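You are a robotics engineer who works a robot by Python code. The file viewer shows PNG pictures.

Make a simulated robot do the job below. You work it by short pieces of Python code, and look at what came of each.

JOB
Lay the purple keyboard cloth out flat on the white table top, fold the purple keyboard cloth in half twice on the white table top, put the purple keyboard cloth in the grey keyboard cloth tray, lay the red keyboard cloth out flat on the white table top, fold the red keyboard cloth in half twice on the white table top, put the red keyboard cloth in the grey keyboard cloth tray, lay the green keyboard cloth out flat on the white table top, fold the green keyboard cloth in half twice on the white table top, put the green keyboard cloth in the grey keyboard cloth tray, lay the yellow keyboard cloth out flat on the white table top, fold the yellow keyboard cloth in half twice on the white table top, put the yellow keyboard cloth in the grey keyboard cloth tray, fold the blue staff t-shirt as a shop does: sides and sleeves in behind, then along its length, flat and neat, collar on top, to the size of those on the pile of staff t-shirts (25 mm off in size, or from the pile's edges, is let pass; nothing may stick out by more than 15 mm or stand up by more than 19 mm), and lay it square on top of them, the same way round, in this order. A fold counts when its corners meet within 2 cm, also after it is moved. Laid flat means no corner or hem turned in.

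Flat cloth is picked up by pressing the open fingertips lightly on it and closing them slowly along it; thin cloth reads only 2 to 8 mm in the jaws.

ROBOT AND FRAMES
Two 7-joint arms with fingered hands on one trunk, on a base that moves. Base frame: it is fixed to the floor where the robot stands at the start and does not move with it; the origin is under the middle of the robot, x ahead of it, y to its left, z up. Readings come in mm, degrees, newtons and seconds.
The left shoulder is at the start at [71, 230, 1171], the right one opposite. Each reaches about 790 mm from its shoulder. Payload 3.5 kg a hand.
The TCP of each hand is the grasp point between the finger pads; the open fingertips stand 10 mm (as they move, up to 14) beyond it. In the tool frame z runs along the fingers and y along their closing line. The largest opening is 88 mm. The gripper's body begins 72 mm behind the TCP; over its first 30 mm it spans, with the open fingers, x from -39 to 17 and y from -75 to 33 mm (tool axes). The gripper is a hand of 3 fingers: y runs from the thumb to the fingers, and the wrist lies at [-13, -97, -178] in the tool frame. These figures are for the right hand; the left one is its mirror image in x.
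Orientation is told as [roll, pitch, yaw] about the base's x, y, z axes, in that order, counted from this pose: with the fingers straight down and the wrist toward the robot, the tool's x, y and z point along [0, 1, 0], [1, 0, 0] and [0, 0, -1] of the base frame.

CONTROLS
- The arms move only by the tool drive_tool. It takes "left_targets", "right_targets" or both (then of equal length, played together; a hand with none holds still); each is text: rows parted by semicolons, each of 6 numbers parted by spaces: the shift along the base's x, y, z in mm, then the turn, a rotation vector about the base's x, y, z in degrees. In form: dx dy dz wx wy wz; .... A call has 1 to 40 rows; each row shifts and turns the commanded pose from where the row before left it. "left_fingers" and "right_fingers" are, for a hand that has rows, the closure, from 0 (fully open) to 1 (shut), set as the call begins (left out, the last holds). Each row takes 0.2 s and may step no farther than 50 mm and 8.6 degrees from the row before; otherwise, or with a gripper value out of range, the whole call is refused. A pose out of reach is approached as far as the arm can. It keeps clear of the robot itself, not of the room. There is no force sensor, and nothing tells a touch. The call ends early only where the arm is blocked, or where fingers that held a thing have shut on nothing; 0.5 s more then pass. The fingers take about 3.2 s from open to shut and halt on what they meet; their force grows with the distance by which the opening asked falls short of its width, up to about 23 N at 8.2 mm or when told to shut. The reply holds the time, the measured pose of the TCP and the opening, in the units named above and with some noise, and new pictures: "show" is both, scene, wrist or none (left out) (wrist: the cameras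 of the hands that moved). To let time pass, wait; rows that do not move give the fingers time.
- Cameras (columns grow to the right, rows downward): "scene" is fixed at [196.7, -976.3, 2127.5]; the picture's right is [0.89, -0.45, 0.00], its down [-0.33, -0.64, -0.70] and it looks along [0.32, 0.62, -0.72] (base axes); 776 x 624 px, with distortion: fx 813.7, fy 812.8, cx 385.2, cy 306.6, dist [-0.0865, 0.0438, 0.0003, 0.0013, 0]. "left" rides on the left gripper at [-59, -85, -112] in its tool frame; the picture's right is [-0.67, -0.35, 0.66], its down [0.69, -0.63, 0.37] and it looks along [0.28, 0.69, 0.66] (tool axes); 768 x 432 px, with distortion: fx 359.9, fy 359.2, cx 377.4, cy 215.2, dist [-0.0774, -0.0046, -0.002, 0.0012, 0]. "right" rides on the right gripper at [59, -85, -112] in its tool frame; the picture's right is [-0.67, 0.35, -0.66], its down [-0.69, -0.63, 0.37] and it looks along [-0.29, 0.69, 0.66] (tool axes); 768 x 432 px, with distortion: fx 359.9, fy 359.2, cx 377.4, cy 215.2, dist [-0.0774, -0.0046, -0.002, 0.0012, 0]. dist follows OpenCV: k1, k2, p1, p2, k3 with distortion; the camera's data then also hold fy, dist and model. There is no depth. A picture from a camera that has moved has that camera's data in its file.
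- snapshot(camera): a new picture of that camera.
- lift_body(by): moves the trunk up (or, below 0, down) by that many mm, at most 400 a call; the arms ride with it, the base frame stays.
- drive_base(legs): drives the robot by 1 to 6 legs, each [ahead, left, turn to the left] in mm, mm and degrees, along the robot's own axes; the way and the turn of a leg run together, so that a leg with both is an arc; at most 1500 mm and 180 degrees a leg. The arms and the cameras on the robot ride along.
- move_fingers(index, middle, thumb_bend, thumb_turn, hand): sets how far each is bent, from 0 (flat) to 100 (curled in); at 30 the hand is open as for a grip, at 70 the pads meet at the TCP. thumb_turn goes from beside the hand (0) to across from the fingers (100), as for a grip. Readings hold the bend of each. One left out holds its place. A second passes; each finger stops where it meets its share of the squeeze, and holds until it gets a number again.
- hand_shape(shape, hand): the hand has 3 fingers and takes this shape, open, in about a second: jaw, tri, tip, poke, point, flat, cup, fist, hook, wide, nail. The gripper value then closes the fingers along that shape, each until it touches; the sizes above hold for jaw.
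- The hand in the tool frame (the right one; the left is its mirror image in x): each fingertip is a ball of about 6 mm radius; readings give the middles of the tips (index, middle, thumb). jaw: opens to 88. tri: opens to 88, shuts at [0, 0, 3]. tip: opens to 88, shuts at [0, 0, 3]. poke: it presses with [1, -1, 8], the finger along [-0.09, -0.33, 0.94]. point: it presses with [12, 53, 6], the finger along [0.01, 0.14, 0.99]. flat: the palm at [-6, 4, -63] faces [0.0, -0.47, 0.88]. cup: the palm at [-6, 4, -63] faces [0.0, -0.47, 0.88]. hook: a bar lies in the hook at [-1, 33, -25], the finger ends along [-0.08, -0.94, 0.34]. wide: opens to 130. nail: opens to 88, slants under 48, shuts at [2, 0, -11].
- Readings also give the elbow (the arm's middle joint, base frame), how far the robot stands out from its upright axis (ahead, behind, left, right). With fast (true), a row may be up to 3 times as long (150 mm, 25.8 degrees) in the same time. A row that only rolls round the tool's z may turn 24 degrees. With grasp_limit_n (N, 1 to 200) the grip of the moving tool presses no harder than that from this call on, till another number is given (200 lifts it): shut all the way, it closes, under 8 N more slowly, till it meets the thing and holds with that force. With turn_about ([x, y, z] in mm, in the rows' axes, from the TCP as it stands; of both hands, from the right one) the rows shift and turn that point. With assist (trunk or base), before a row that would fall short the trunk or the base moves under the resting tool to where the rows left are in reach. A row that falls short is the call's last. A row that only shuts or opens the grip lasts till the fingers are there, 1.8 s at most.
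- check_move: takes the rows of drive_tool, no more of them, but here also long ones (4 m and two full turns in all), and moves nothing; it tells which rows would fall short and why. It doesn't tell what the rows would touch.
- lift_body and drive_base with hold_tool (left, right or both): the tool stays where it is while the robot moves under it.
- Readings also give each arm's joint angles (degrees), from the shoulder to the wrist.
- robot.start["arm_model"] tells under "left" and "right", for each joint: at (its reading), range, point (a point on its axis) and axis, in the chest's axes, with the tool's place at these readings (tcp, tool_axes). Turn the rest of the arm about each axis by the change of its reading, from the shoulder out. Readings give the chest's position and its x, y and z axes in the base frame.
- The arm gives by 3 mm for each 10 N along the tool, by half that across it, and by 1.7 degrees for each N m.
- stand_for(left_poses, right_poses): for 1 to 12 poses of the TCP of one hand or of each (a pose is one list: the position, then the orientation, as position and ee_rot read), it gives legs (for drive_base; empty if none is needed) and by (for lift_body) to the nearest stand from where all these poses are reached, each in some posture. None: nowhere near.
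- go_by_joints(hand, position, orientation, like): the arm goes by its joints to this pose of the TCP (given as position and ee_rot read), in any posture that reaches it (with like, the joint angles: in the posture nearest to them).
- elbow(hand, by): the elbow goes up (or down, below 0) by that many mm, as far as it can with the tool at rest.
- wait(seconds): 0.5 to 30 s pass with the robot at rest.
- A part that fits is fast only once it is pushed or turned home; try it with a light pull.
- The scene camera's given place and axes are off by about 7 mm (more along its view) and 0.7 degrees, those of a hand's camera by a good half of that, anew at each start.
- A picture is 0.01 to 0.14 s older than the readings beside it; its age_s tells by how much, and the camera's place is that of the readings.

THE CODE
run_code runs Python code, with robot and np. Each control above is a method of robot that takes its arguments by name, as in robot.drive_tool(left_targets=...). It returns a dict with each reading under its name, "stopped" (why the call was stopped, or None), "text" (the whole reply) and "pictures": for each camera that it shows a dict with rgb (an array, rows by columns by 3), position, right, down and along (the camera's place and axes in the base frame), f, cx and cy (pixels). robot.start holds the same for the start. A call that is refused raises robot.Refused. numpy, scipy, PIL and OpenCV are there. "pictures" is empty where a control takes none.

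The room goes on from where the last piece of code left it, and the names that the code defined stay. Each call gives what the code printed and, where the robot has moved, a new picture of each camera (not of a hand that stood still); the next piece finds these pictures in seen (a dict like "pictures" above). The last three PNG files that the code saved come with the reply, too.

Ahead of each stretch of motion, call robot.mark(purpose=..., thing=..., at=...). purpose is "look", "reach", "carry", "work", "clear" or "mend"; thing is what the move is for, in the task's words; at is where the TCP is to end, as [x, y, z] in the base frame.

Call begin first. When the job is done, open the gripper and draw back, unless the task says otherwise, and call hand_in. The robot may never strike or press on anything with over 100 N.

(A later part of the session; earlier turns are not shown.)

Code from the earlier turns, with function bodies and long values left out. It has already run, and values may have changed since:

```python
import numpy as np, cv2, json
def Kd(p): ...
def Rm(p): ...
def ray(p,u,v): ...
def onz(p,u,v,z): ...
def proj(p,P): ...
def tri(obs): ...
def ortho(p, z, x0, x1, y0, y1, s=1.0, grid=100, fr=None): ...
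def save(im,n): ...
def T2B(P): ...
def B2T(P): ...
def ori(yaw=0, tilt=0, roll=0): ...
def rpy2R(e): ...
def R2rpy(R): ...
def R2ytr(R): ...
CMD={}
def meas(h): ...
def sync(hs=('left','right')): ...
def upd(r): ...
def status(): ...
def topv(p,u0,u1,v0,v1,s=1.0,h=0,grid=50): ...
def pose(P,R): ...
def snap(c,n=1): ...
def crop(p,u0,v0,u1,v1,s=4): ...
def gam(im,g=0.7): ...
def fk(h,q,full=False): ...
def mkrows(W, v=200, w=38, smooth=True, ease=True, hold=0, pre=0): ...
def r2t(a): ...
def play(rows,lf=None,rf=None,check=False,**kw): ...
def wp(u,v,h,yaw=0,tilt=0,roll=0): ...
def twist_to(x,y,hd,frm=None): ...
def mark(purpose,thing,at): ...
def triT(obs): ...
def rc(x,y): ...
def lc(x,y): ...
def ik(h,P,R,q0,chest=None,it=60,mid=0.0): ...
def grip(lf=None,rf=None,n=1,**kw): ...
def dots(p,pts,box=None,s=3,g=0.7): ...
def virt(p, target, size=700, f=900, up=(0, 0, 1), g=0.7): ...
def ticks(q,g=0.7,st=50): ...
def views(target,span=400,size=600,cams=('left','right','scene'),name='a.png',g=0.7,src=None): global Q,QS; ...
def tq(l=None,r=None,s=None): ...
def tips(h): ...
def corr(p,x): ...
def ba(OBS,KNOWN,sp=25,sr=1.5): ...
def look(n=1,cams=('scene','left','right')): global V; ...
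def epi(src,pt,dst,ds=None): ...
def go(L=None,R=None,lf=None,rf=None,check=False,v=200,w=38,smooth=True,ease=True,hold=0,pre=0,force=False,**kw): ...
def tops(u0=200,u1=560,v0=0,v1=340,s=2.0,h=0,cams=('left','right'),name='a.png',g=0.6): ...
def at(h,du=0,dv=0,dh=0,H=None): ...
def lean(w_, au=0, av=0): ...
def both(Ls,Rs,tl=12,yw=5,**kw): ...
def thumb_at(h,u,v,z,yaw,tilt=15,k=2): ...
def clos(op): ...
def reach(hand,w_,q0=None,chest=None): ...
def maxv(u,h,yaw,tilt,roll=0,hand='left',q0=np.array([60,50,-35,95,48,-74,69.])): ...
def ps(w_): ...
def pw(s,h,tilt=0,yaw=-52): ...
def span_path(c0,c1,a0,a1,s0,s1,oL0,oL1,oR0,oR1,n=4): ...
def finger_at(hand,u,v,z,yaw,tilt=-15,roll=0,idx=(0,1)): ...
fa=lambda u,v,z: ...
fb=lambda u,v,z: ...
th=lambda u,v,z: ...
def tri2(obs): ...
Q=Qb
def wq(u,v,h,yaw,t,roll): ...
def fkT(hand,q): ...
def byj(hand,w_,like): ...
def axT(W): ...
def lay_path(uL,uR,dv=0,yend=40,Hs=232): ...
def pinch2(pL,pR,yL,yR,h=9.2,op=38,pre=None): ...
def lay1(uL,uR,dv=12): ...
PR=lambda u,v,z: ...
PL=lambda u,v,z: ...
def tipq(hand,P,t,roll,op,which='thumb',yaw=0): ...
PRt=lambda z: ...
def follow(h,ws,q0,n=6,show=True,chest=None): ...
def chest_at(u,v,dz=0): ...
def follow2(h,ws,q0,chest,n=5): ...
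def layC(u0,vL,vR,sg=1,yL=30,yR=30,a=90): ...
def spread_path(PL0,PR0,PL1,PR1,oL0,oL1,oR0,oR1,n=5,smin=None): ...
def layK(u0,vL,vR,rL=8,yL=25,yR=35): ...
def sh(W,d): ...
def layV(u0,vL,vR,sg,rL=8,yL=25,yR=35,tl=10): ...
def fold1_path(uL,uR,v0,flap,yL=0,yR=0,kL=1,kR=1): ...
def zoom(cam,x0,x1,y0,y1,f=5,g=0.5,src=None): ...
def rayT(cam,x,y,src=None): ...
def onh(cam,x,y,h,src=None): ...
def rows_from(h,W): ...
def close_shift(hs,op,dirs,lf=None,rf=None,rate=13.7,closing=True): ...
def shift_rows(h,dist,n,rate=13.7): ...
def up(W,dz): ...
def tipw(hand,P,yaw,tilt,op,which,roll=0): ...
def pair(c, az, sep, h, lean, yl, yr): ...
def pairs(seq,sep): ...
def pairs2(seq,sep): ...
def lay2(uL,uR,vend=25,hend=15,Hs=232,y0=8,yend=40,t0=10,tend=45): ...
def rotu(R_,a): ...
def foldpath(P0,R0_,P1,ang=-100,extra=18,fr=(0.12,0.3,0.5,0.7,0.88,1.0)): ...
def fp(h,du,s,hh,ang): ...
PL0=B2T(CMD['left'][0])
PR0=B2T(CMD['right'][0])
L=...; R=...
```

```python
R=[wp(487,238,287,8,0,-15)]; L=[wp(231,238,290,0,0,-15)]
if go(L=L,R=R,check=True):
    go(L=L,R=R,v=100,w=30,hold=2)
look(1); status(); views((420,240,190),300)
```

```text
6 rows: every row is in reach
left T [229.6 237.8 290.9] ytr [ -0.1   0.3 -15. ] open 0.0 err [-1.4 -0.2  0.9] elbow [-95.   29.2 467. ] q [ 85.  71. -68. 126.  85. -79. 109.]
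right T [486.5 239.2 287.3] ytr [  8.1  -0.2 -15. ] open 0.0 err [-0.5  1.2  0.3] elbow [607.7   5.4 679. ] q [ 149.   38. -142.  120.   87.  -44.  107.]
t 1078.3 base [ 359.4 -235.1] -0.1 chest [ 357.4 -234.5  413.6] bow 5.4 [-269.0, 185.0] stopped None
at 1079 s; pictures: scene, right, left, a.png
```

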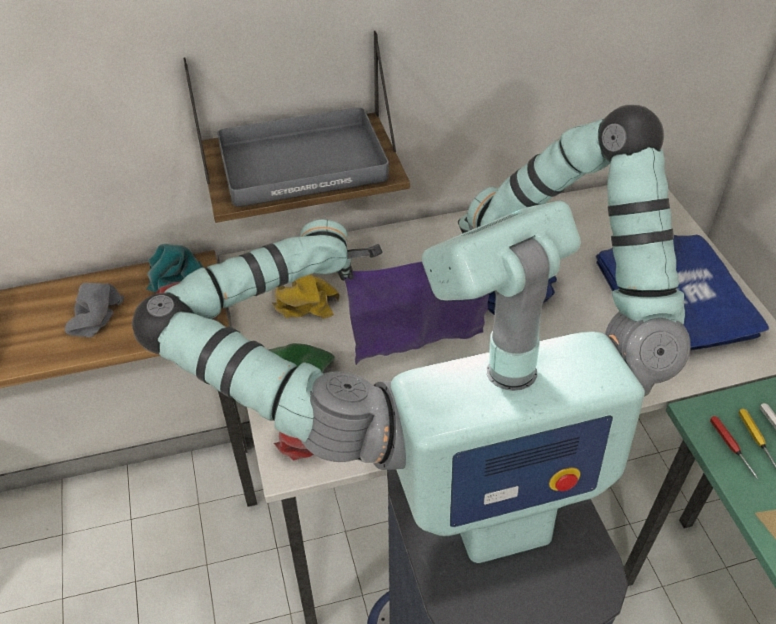

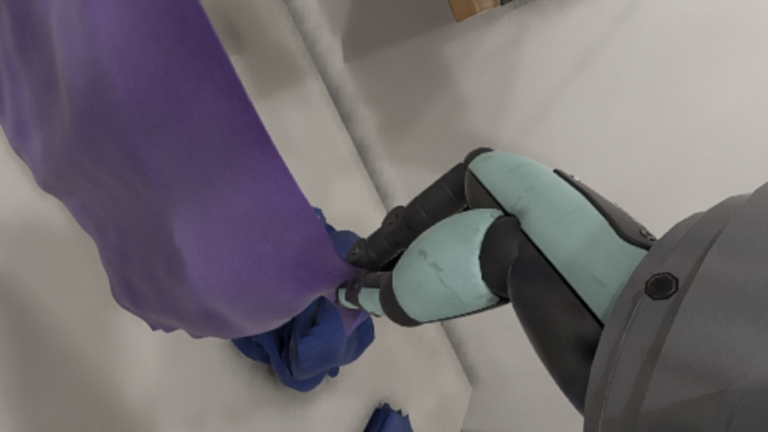

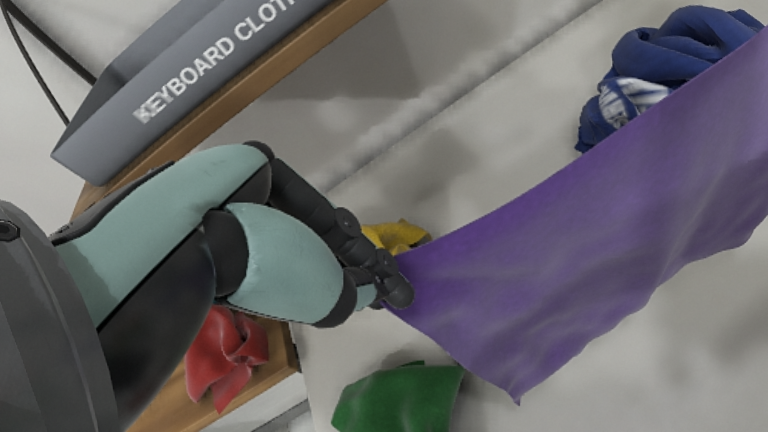

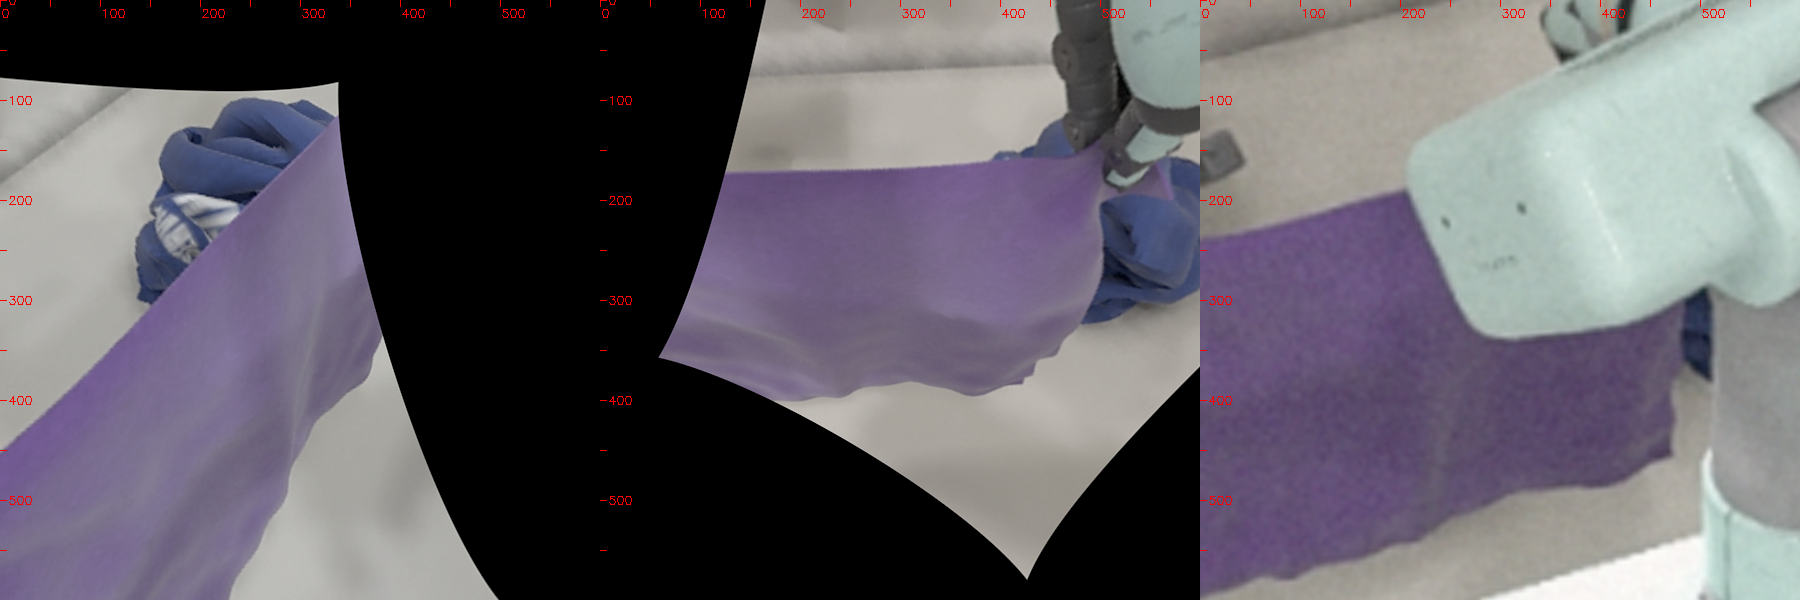

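```python
look(2); views((490,238,70),160,size=600,name='a.png'); QA=dict(Q)
views((230,238,70),160,size=600,name='b.png'); QB=dict(Q)
views((495,238,275),90,size=700,cams=('right',),name='c.png')
```

```text
at 1079 s; pictures: a.png, b.png, c.png
```

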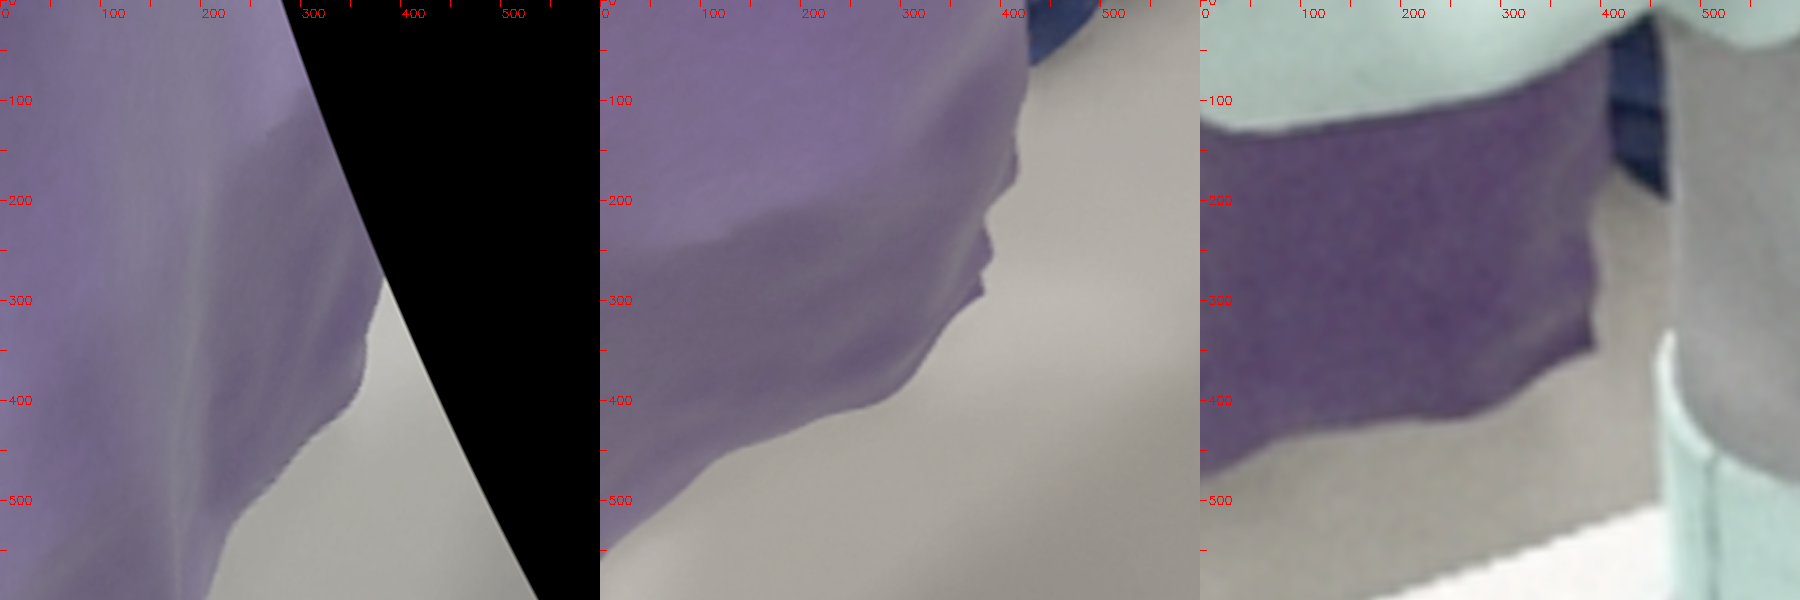

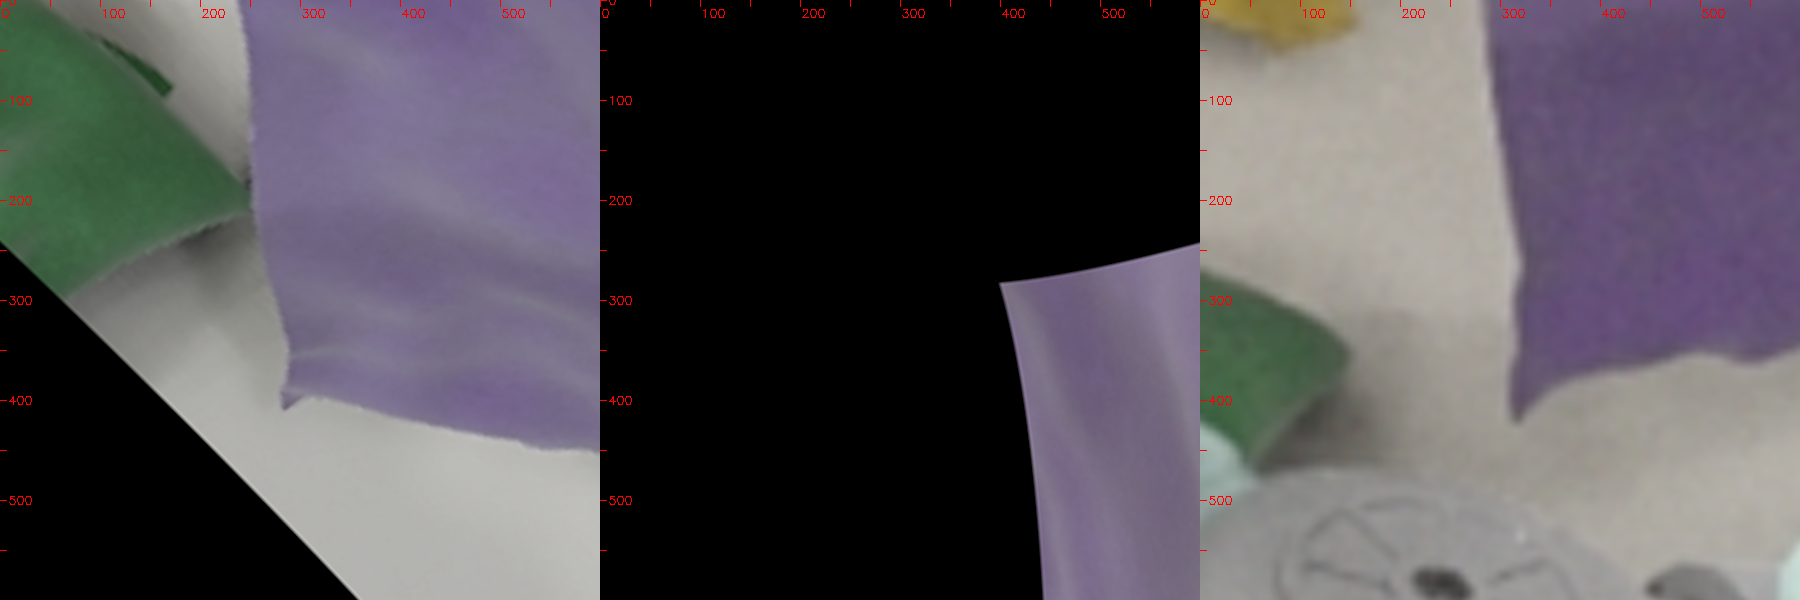

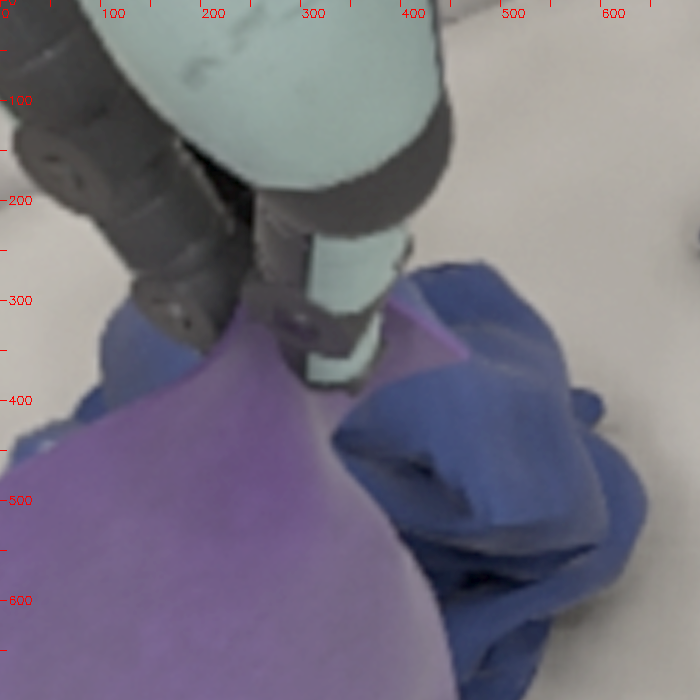

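```python
print('flap ray', onh('right',470,355,283,src=Q), onh('right',470,355,275,src=Q), onh('right',470,355,290,src=Q))
Q=QA; print(tq(r=(385,293),s=(395,350)), tq(r=(280,400),s=(275,413)),tq(r=(125,450),s=(75,440)))
Q=QB; print(tq(l=(283,410),s=(317,423)), tq(l=(320,396),s=(360,385)),tq(l=(540,448),s=(540,360)))
print(tips('left'),tips('right'))
```

```text
flap ray [499.3 221.  283. ] [506.1 227.3 275. ] [493.3 215.5 290. ]
(array([516.2, 232.3,  44.3]), [0.6, 0.6]) (array([475. , 225.3,  44.1]), [1.9, 1.9]) (array([429.4, 245.3,  33.8]), [2.2, 2.2])
(array([231.3, 212.9,  47.4]), [1.9, 1.9]) (array([242.1, 217.4,  55.9]), [0.0, 0.0]) (array([298.8, 224.2,  45.5]), [5.4, 5.4])
[[233.  227.6 293.8]
 [220.4 240.  283.1]
 [226.2 240.8 290.3]] [[483.1 239.6 283. ]
 [497.4 240.5 286.1]
 [489.2 234.1 284.9]]
at 1079 s; pictures: none, as the robot has not moved
```

```python
mark('work','purple keyboard cloth',(231,138,290))
r=upd(robot.drive_base(legs=[[-100,0,0]])); sync(); status()
uL,uR=231,487
def acc(v0,hap=134,hh=243):
    P=[(v0,hh+35,0),(v0+18,hh,0),(v0+70,hh-32,0),(v0+135,hh-76,0),(v0+178,hap+4,0),(v0+140,hap,5)]
    L=[wp(uL,v,h+1,0,t,-12) for v,h,t in P]; R=[wp(uR,v,h,5,t,-18) for v,h,t in P]
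    return L,R
L,R=acc(62)
go(L=L[:1],R=R[:1],check=True); go(L=L,R=R,check=True)
```

```text
left T [229.1 135.4 291.5] ytr [  0.    0.2 -15. ] open 0.0 err [0. 0. 0.] elbow [-94.5 -70.8 467. ] q [ 85.  71. -68. 126.  86. -79. 109.]
right T [485.7 137.7 287.9] ytr [  8.2  -0.1 -15. ] open 0.0 err [0. 0. 0.] elbow [607.8 -92.7 679. ] q [ 148.   38. -142.  120.   88.  -44.  106.]
t 1080.6 base [ 362.2 -335.9] 0.0 chest [ 357.3 -337.1  413.7] bow 5.3 [-269.0, 185.0] stopped None
3 rows: every row is in reach
10 rows: every row is in reach
at 1081 s; pictures: scene, right, left
```

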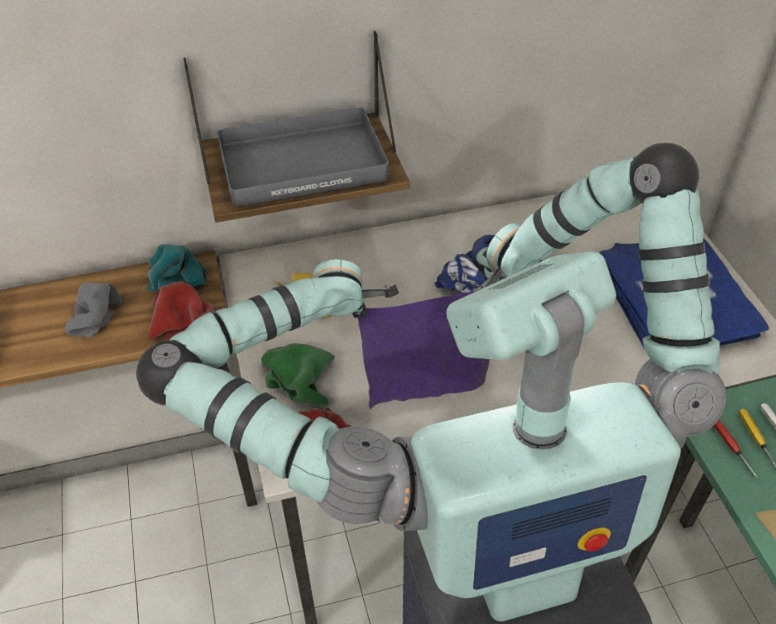

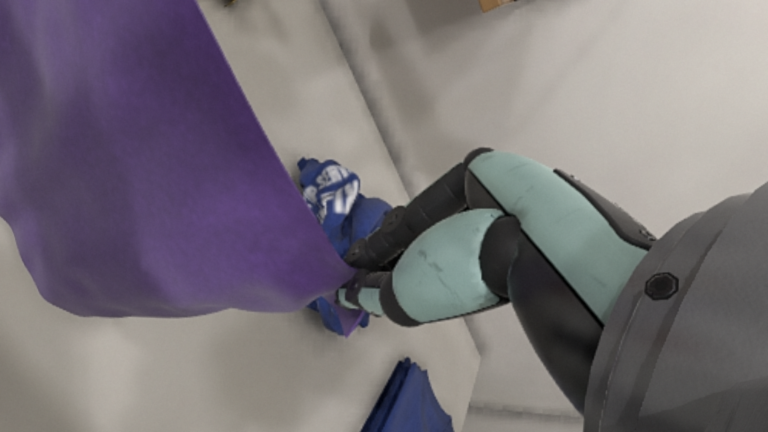

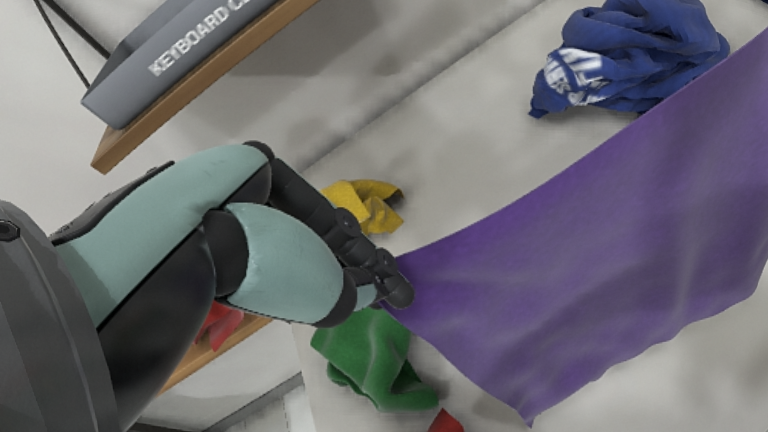

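```python
mark('work','purple keyboard cloth',L[-1])
go(L=L[:1],R=R[:1],v=75,hold=2)
go(L=L[1:],R=R[1:],v=110,hold=1)
look(2); status(); tops(170,560,0,320,2.0,h=2)
views((215,170,30),220,cams=('left','right'),size=700,name='b.png'); QL=dict(Q)
views((510,170,30),220,cams=('left','right'),size=700,name='c.png'); QR=dict(Q)
```

```text
left T [231.  203.9 134.1] ytr [ -0.1   5.1 -11.9] open 0.0 err [-0.   1.9 -0.9] elbow [-63.  -45.8 364. ] q [ 68.  56. -75. 108.  52. -66. 106.]
right T [486.6 203.6 133.4] ytr [  5.2   5.1 -17.8] open 0.0 err [-0.4  1.6 -0.6] elbow [639.8  13.1 508. ] q [ 109.   36. -124.  104.   66.  -70.  123.]
t 1086.9 base [ 362.1 -335.5] 0.0 chest [ 357.4 -333.5  414.1] bow 5.4 [-269.0, 185.0] stopped None
at 1087 s; pictures: scene, right, left, a.png, b.png, c.png
```

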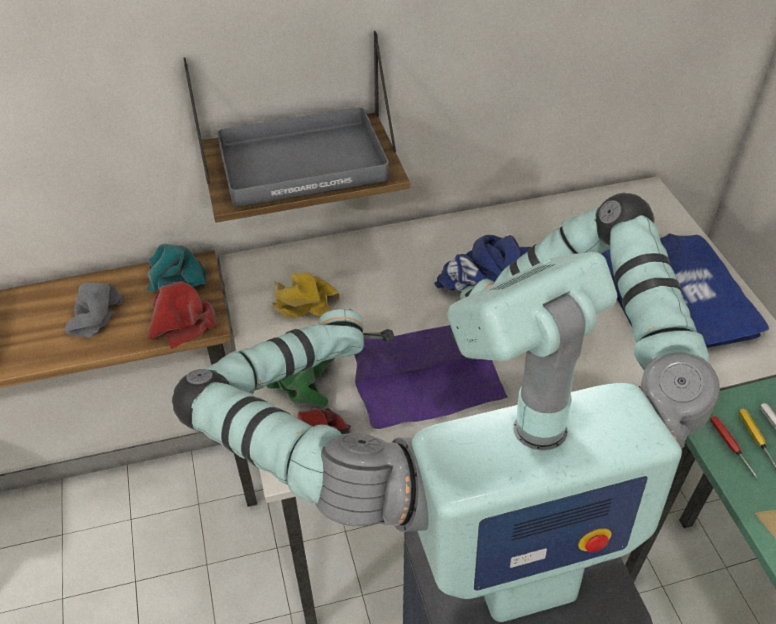

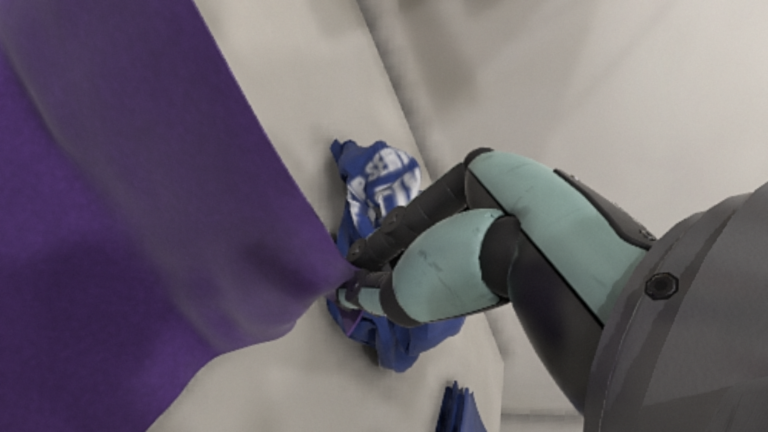

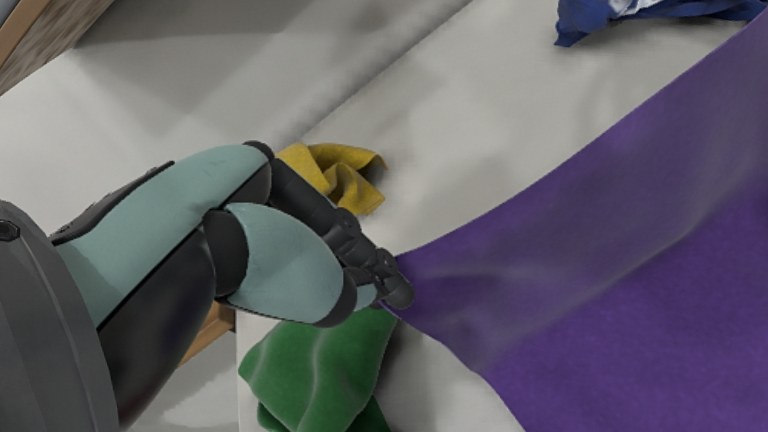

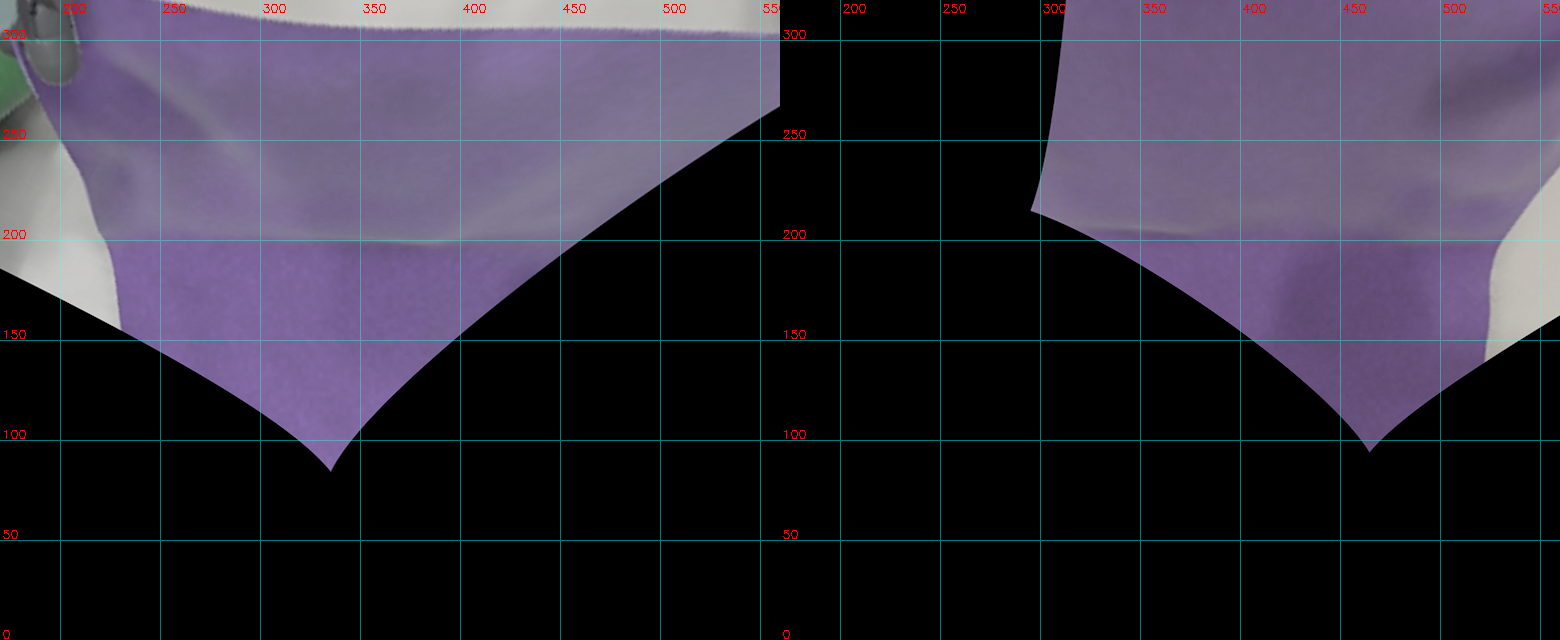

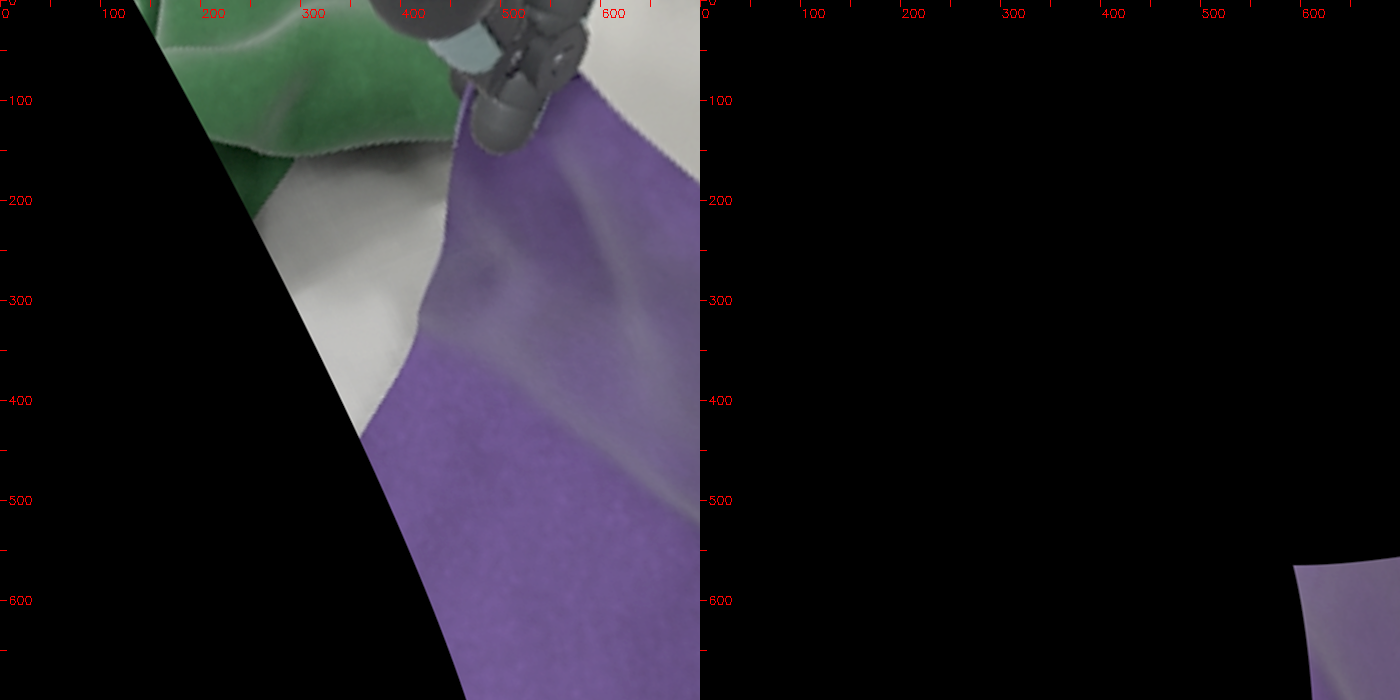

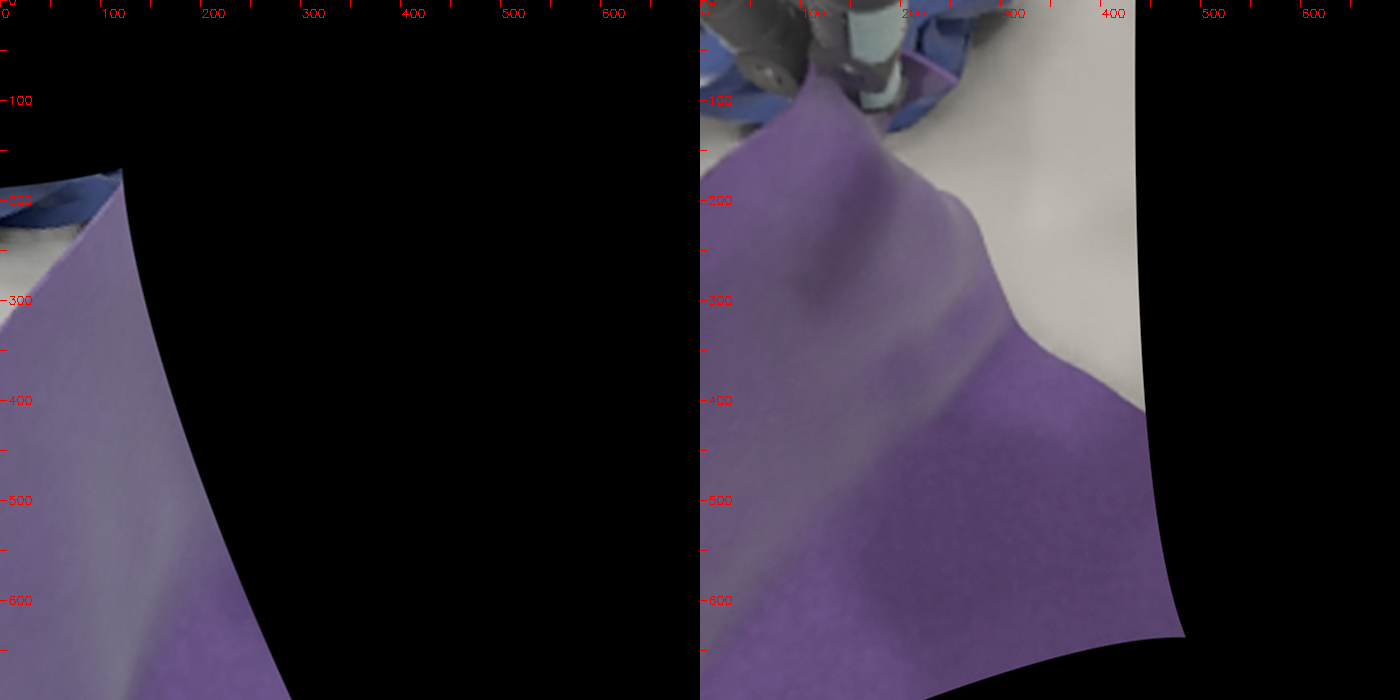

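```python
look(4); tops(170,560,40,260,3.0,h=2,cams=('scene',))
```

```text
at 1087 s; pictures: a.png
```

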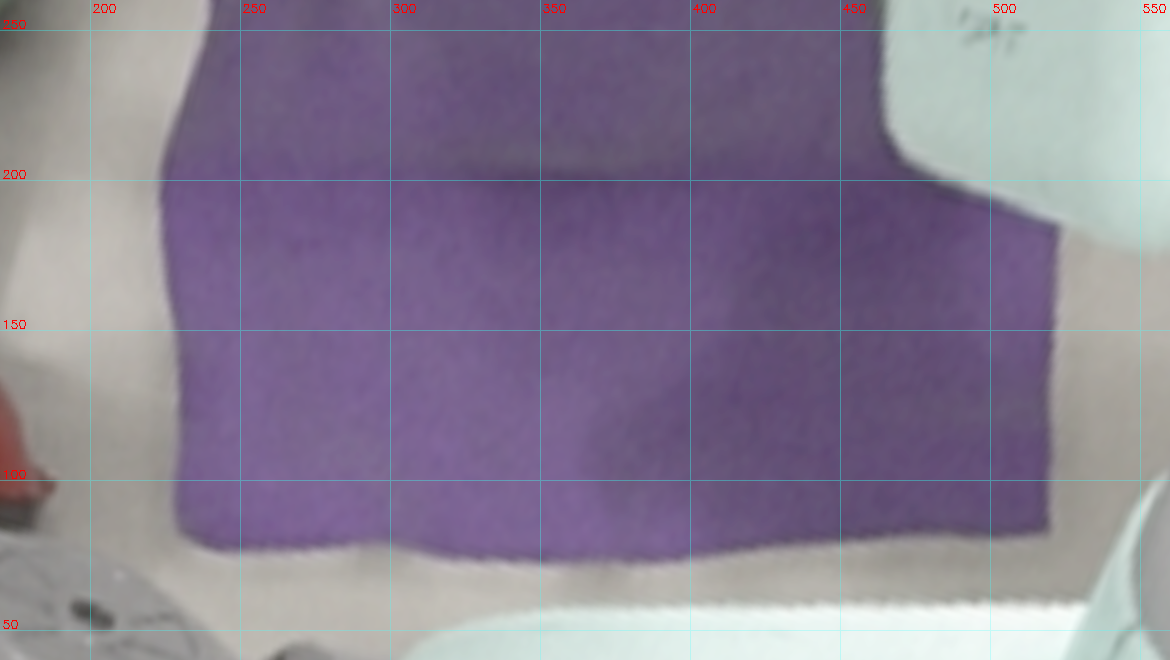

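```python
L=[wp(233,158,100,-3,17,-12),wp(235,118,56,-8,30,-10)]
R=[wp(490,158,100,0,17,-15),wp(492,119,56,-4,30,-12)]
mark('work','purple keyboard cloth',(235,82,16))
go(L=L,R=R,v=90,hold=1)
look(2); status(); tops(170,560,20,260,2.0,h=2)
views((370,150,30),400,cams=('scene',),size=1000,name='b.png')
```

```text
left T [235.3 119.7  55.6] ytr [-8.2 30.1 -9.8] open 0.0 err [ 0.3  1.7 -0.4] elbow [ -87.2 -125.5  261. ] q [ 40.  54. -77. 118. -10. -67. 124.]
right T [492.2 120.1  56. ] ytr [ -4.1  30.1 -12. ] open 0.0 err [ 0.2  1.1 -0. ] elbow [687.9  -6.5 326. ] q [  73.   35. -110.  113.   45. -128.  166.]
t 1089.2 base [ 362.1 -335.5] 0.0 chest [ 357.4 -334.3  413.8] bow 5.4 [-269.0, 185.0] stopped None
at 1089 s; pictures: scene, right, left, a.png, b.png
```

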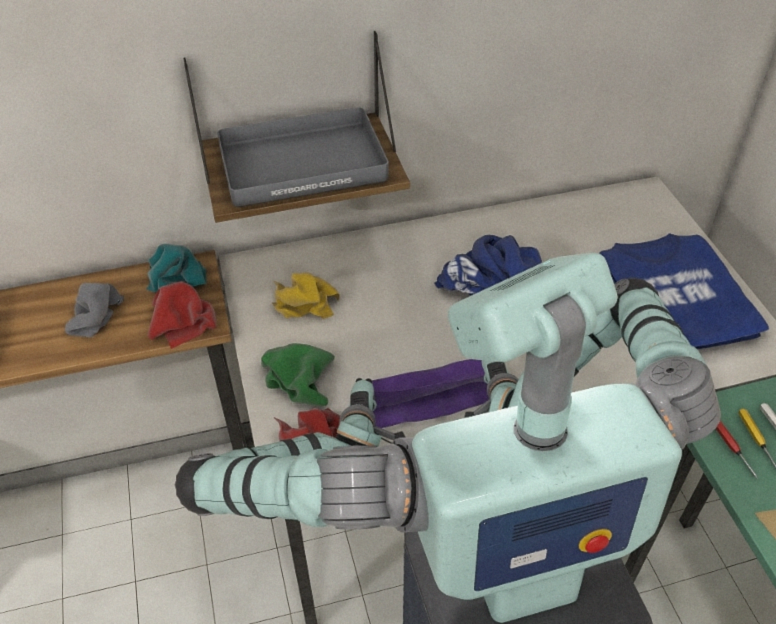

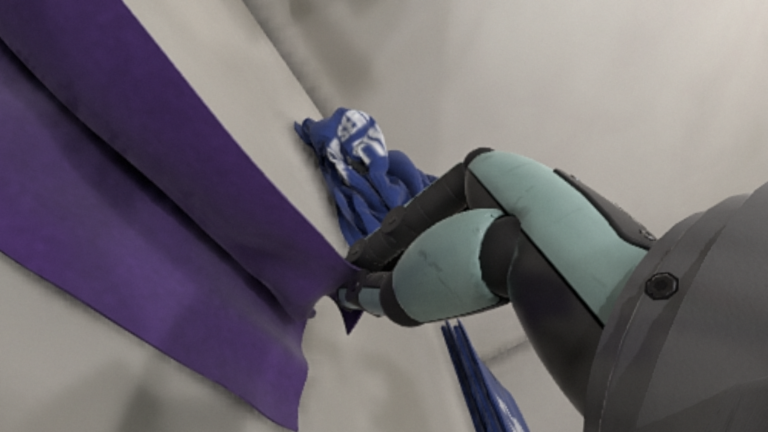

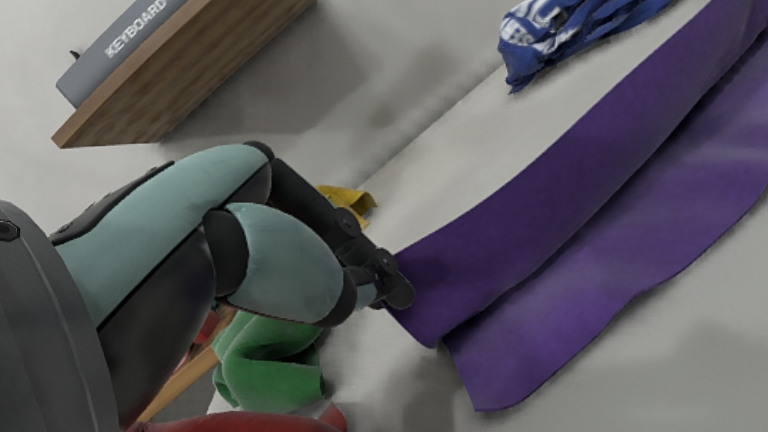

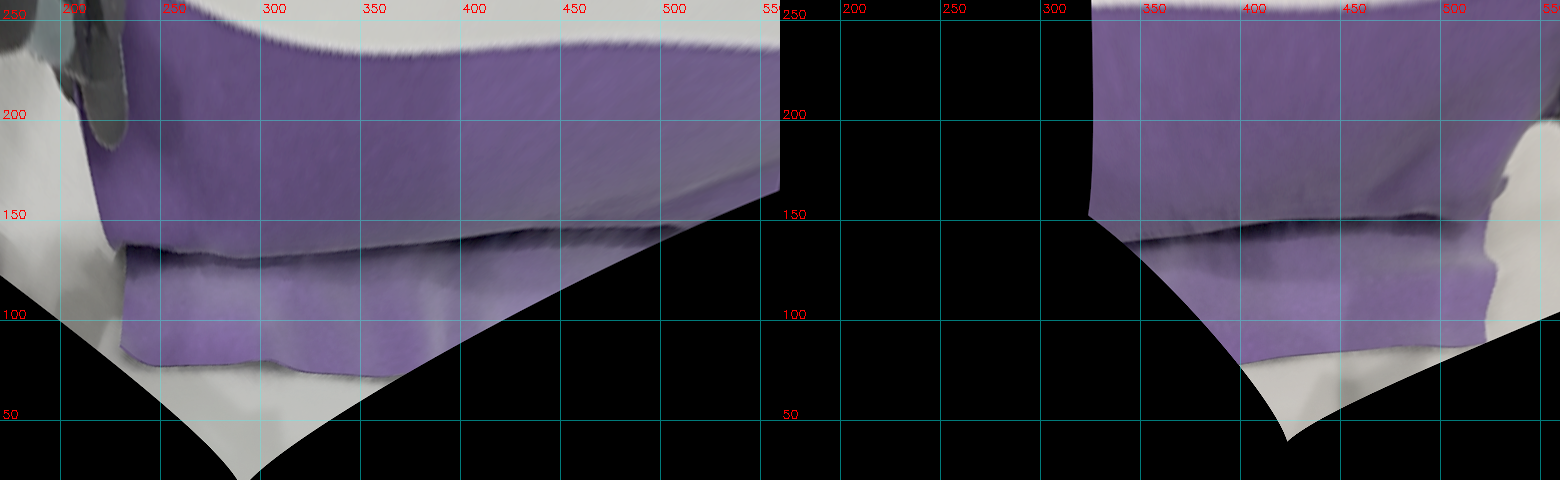

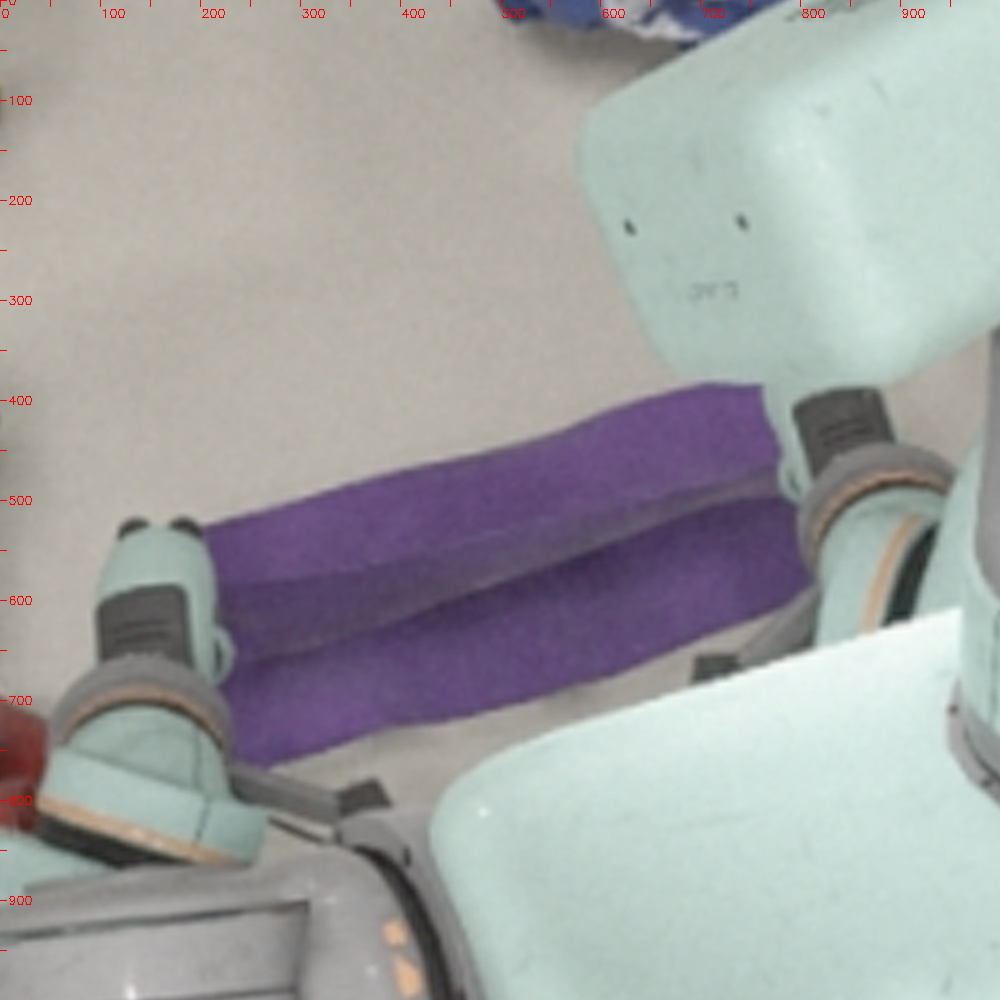

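```python
L=[wp(235,96,34,-10,37,-8),wp(235,82,17,-12,41,-6)]
R=[wp(493,98,34,-4,36,-8),wp(494,85,17,-4,40,-5)]
if go(L=L,R=R,check=True):
    go(L=L,R=R,v=60,hold=1)
look(2); status(); tops(170,560,20,260,2.0,h=3,cams=('scene',))
views((238,90,8),110,cams=('left','right'),size=700,name='b.png'); QL=dict(Q)
views((500,90,8),110,cams=('left','right'),size=700,name='c.png'); QR=dict(Q)
```

```text
3 rows: every row is in reach
left T [235.5  83.   16.4] ytr [-12.   40.7  -6.4] open 0.0 err [ 0.5  1.  -0.6] elbow [ -79.6 -161.7  222. ] q [ 31.  50. -81. 111. -36. -70. 134.]
right T [494.2  85.9  16.6] ytr [-3.9 39.7 -5.2] open 0.0 err [ 0.2  0.9 -0.4] elbow [711.  -53.7 254. ] q [  57.   35. -110.  109.   21. -131.  169.]
t 1091.0 base [ 362.1 -335.5] 0.0 chest [ 357.5 -335.   413.6] bow 5.4 [-269.0, 185.0] stopped None
at 1091 s; pictures: scene, right, left, a.png, b.png, c.png
```

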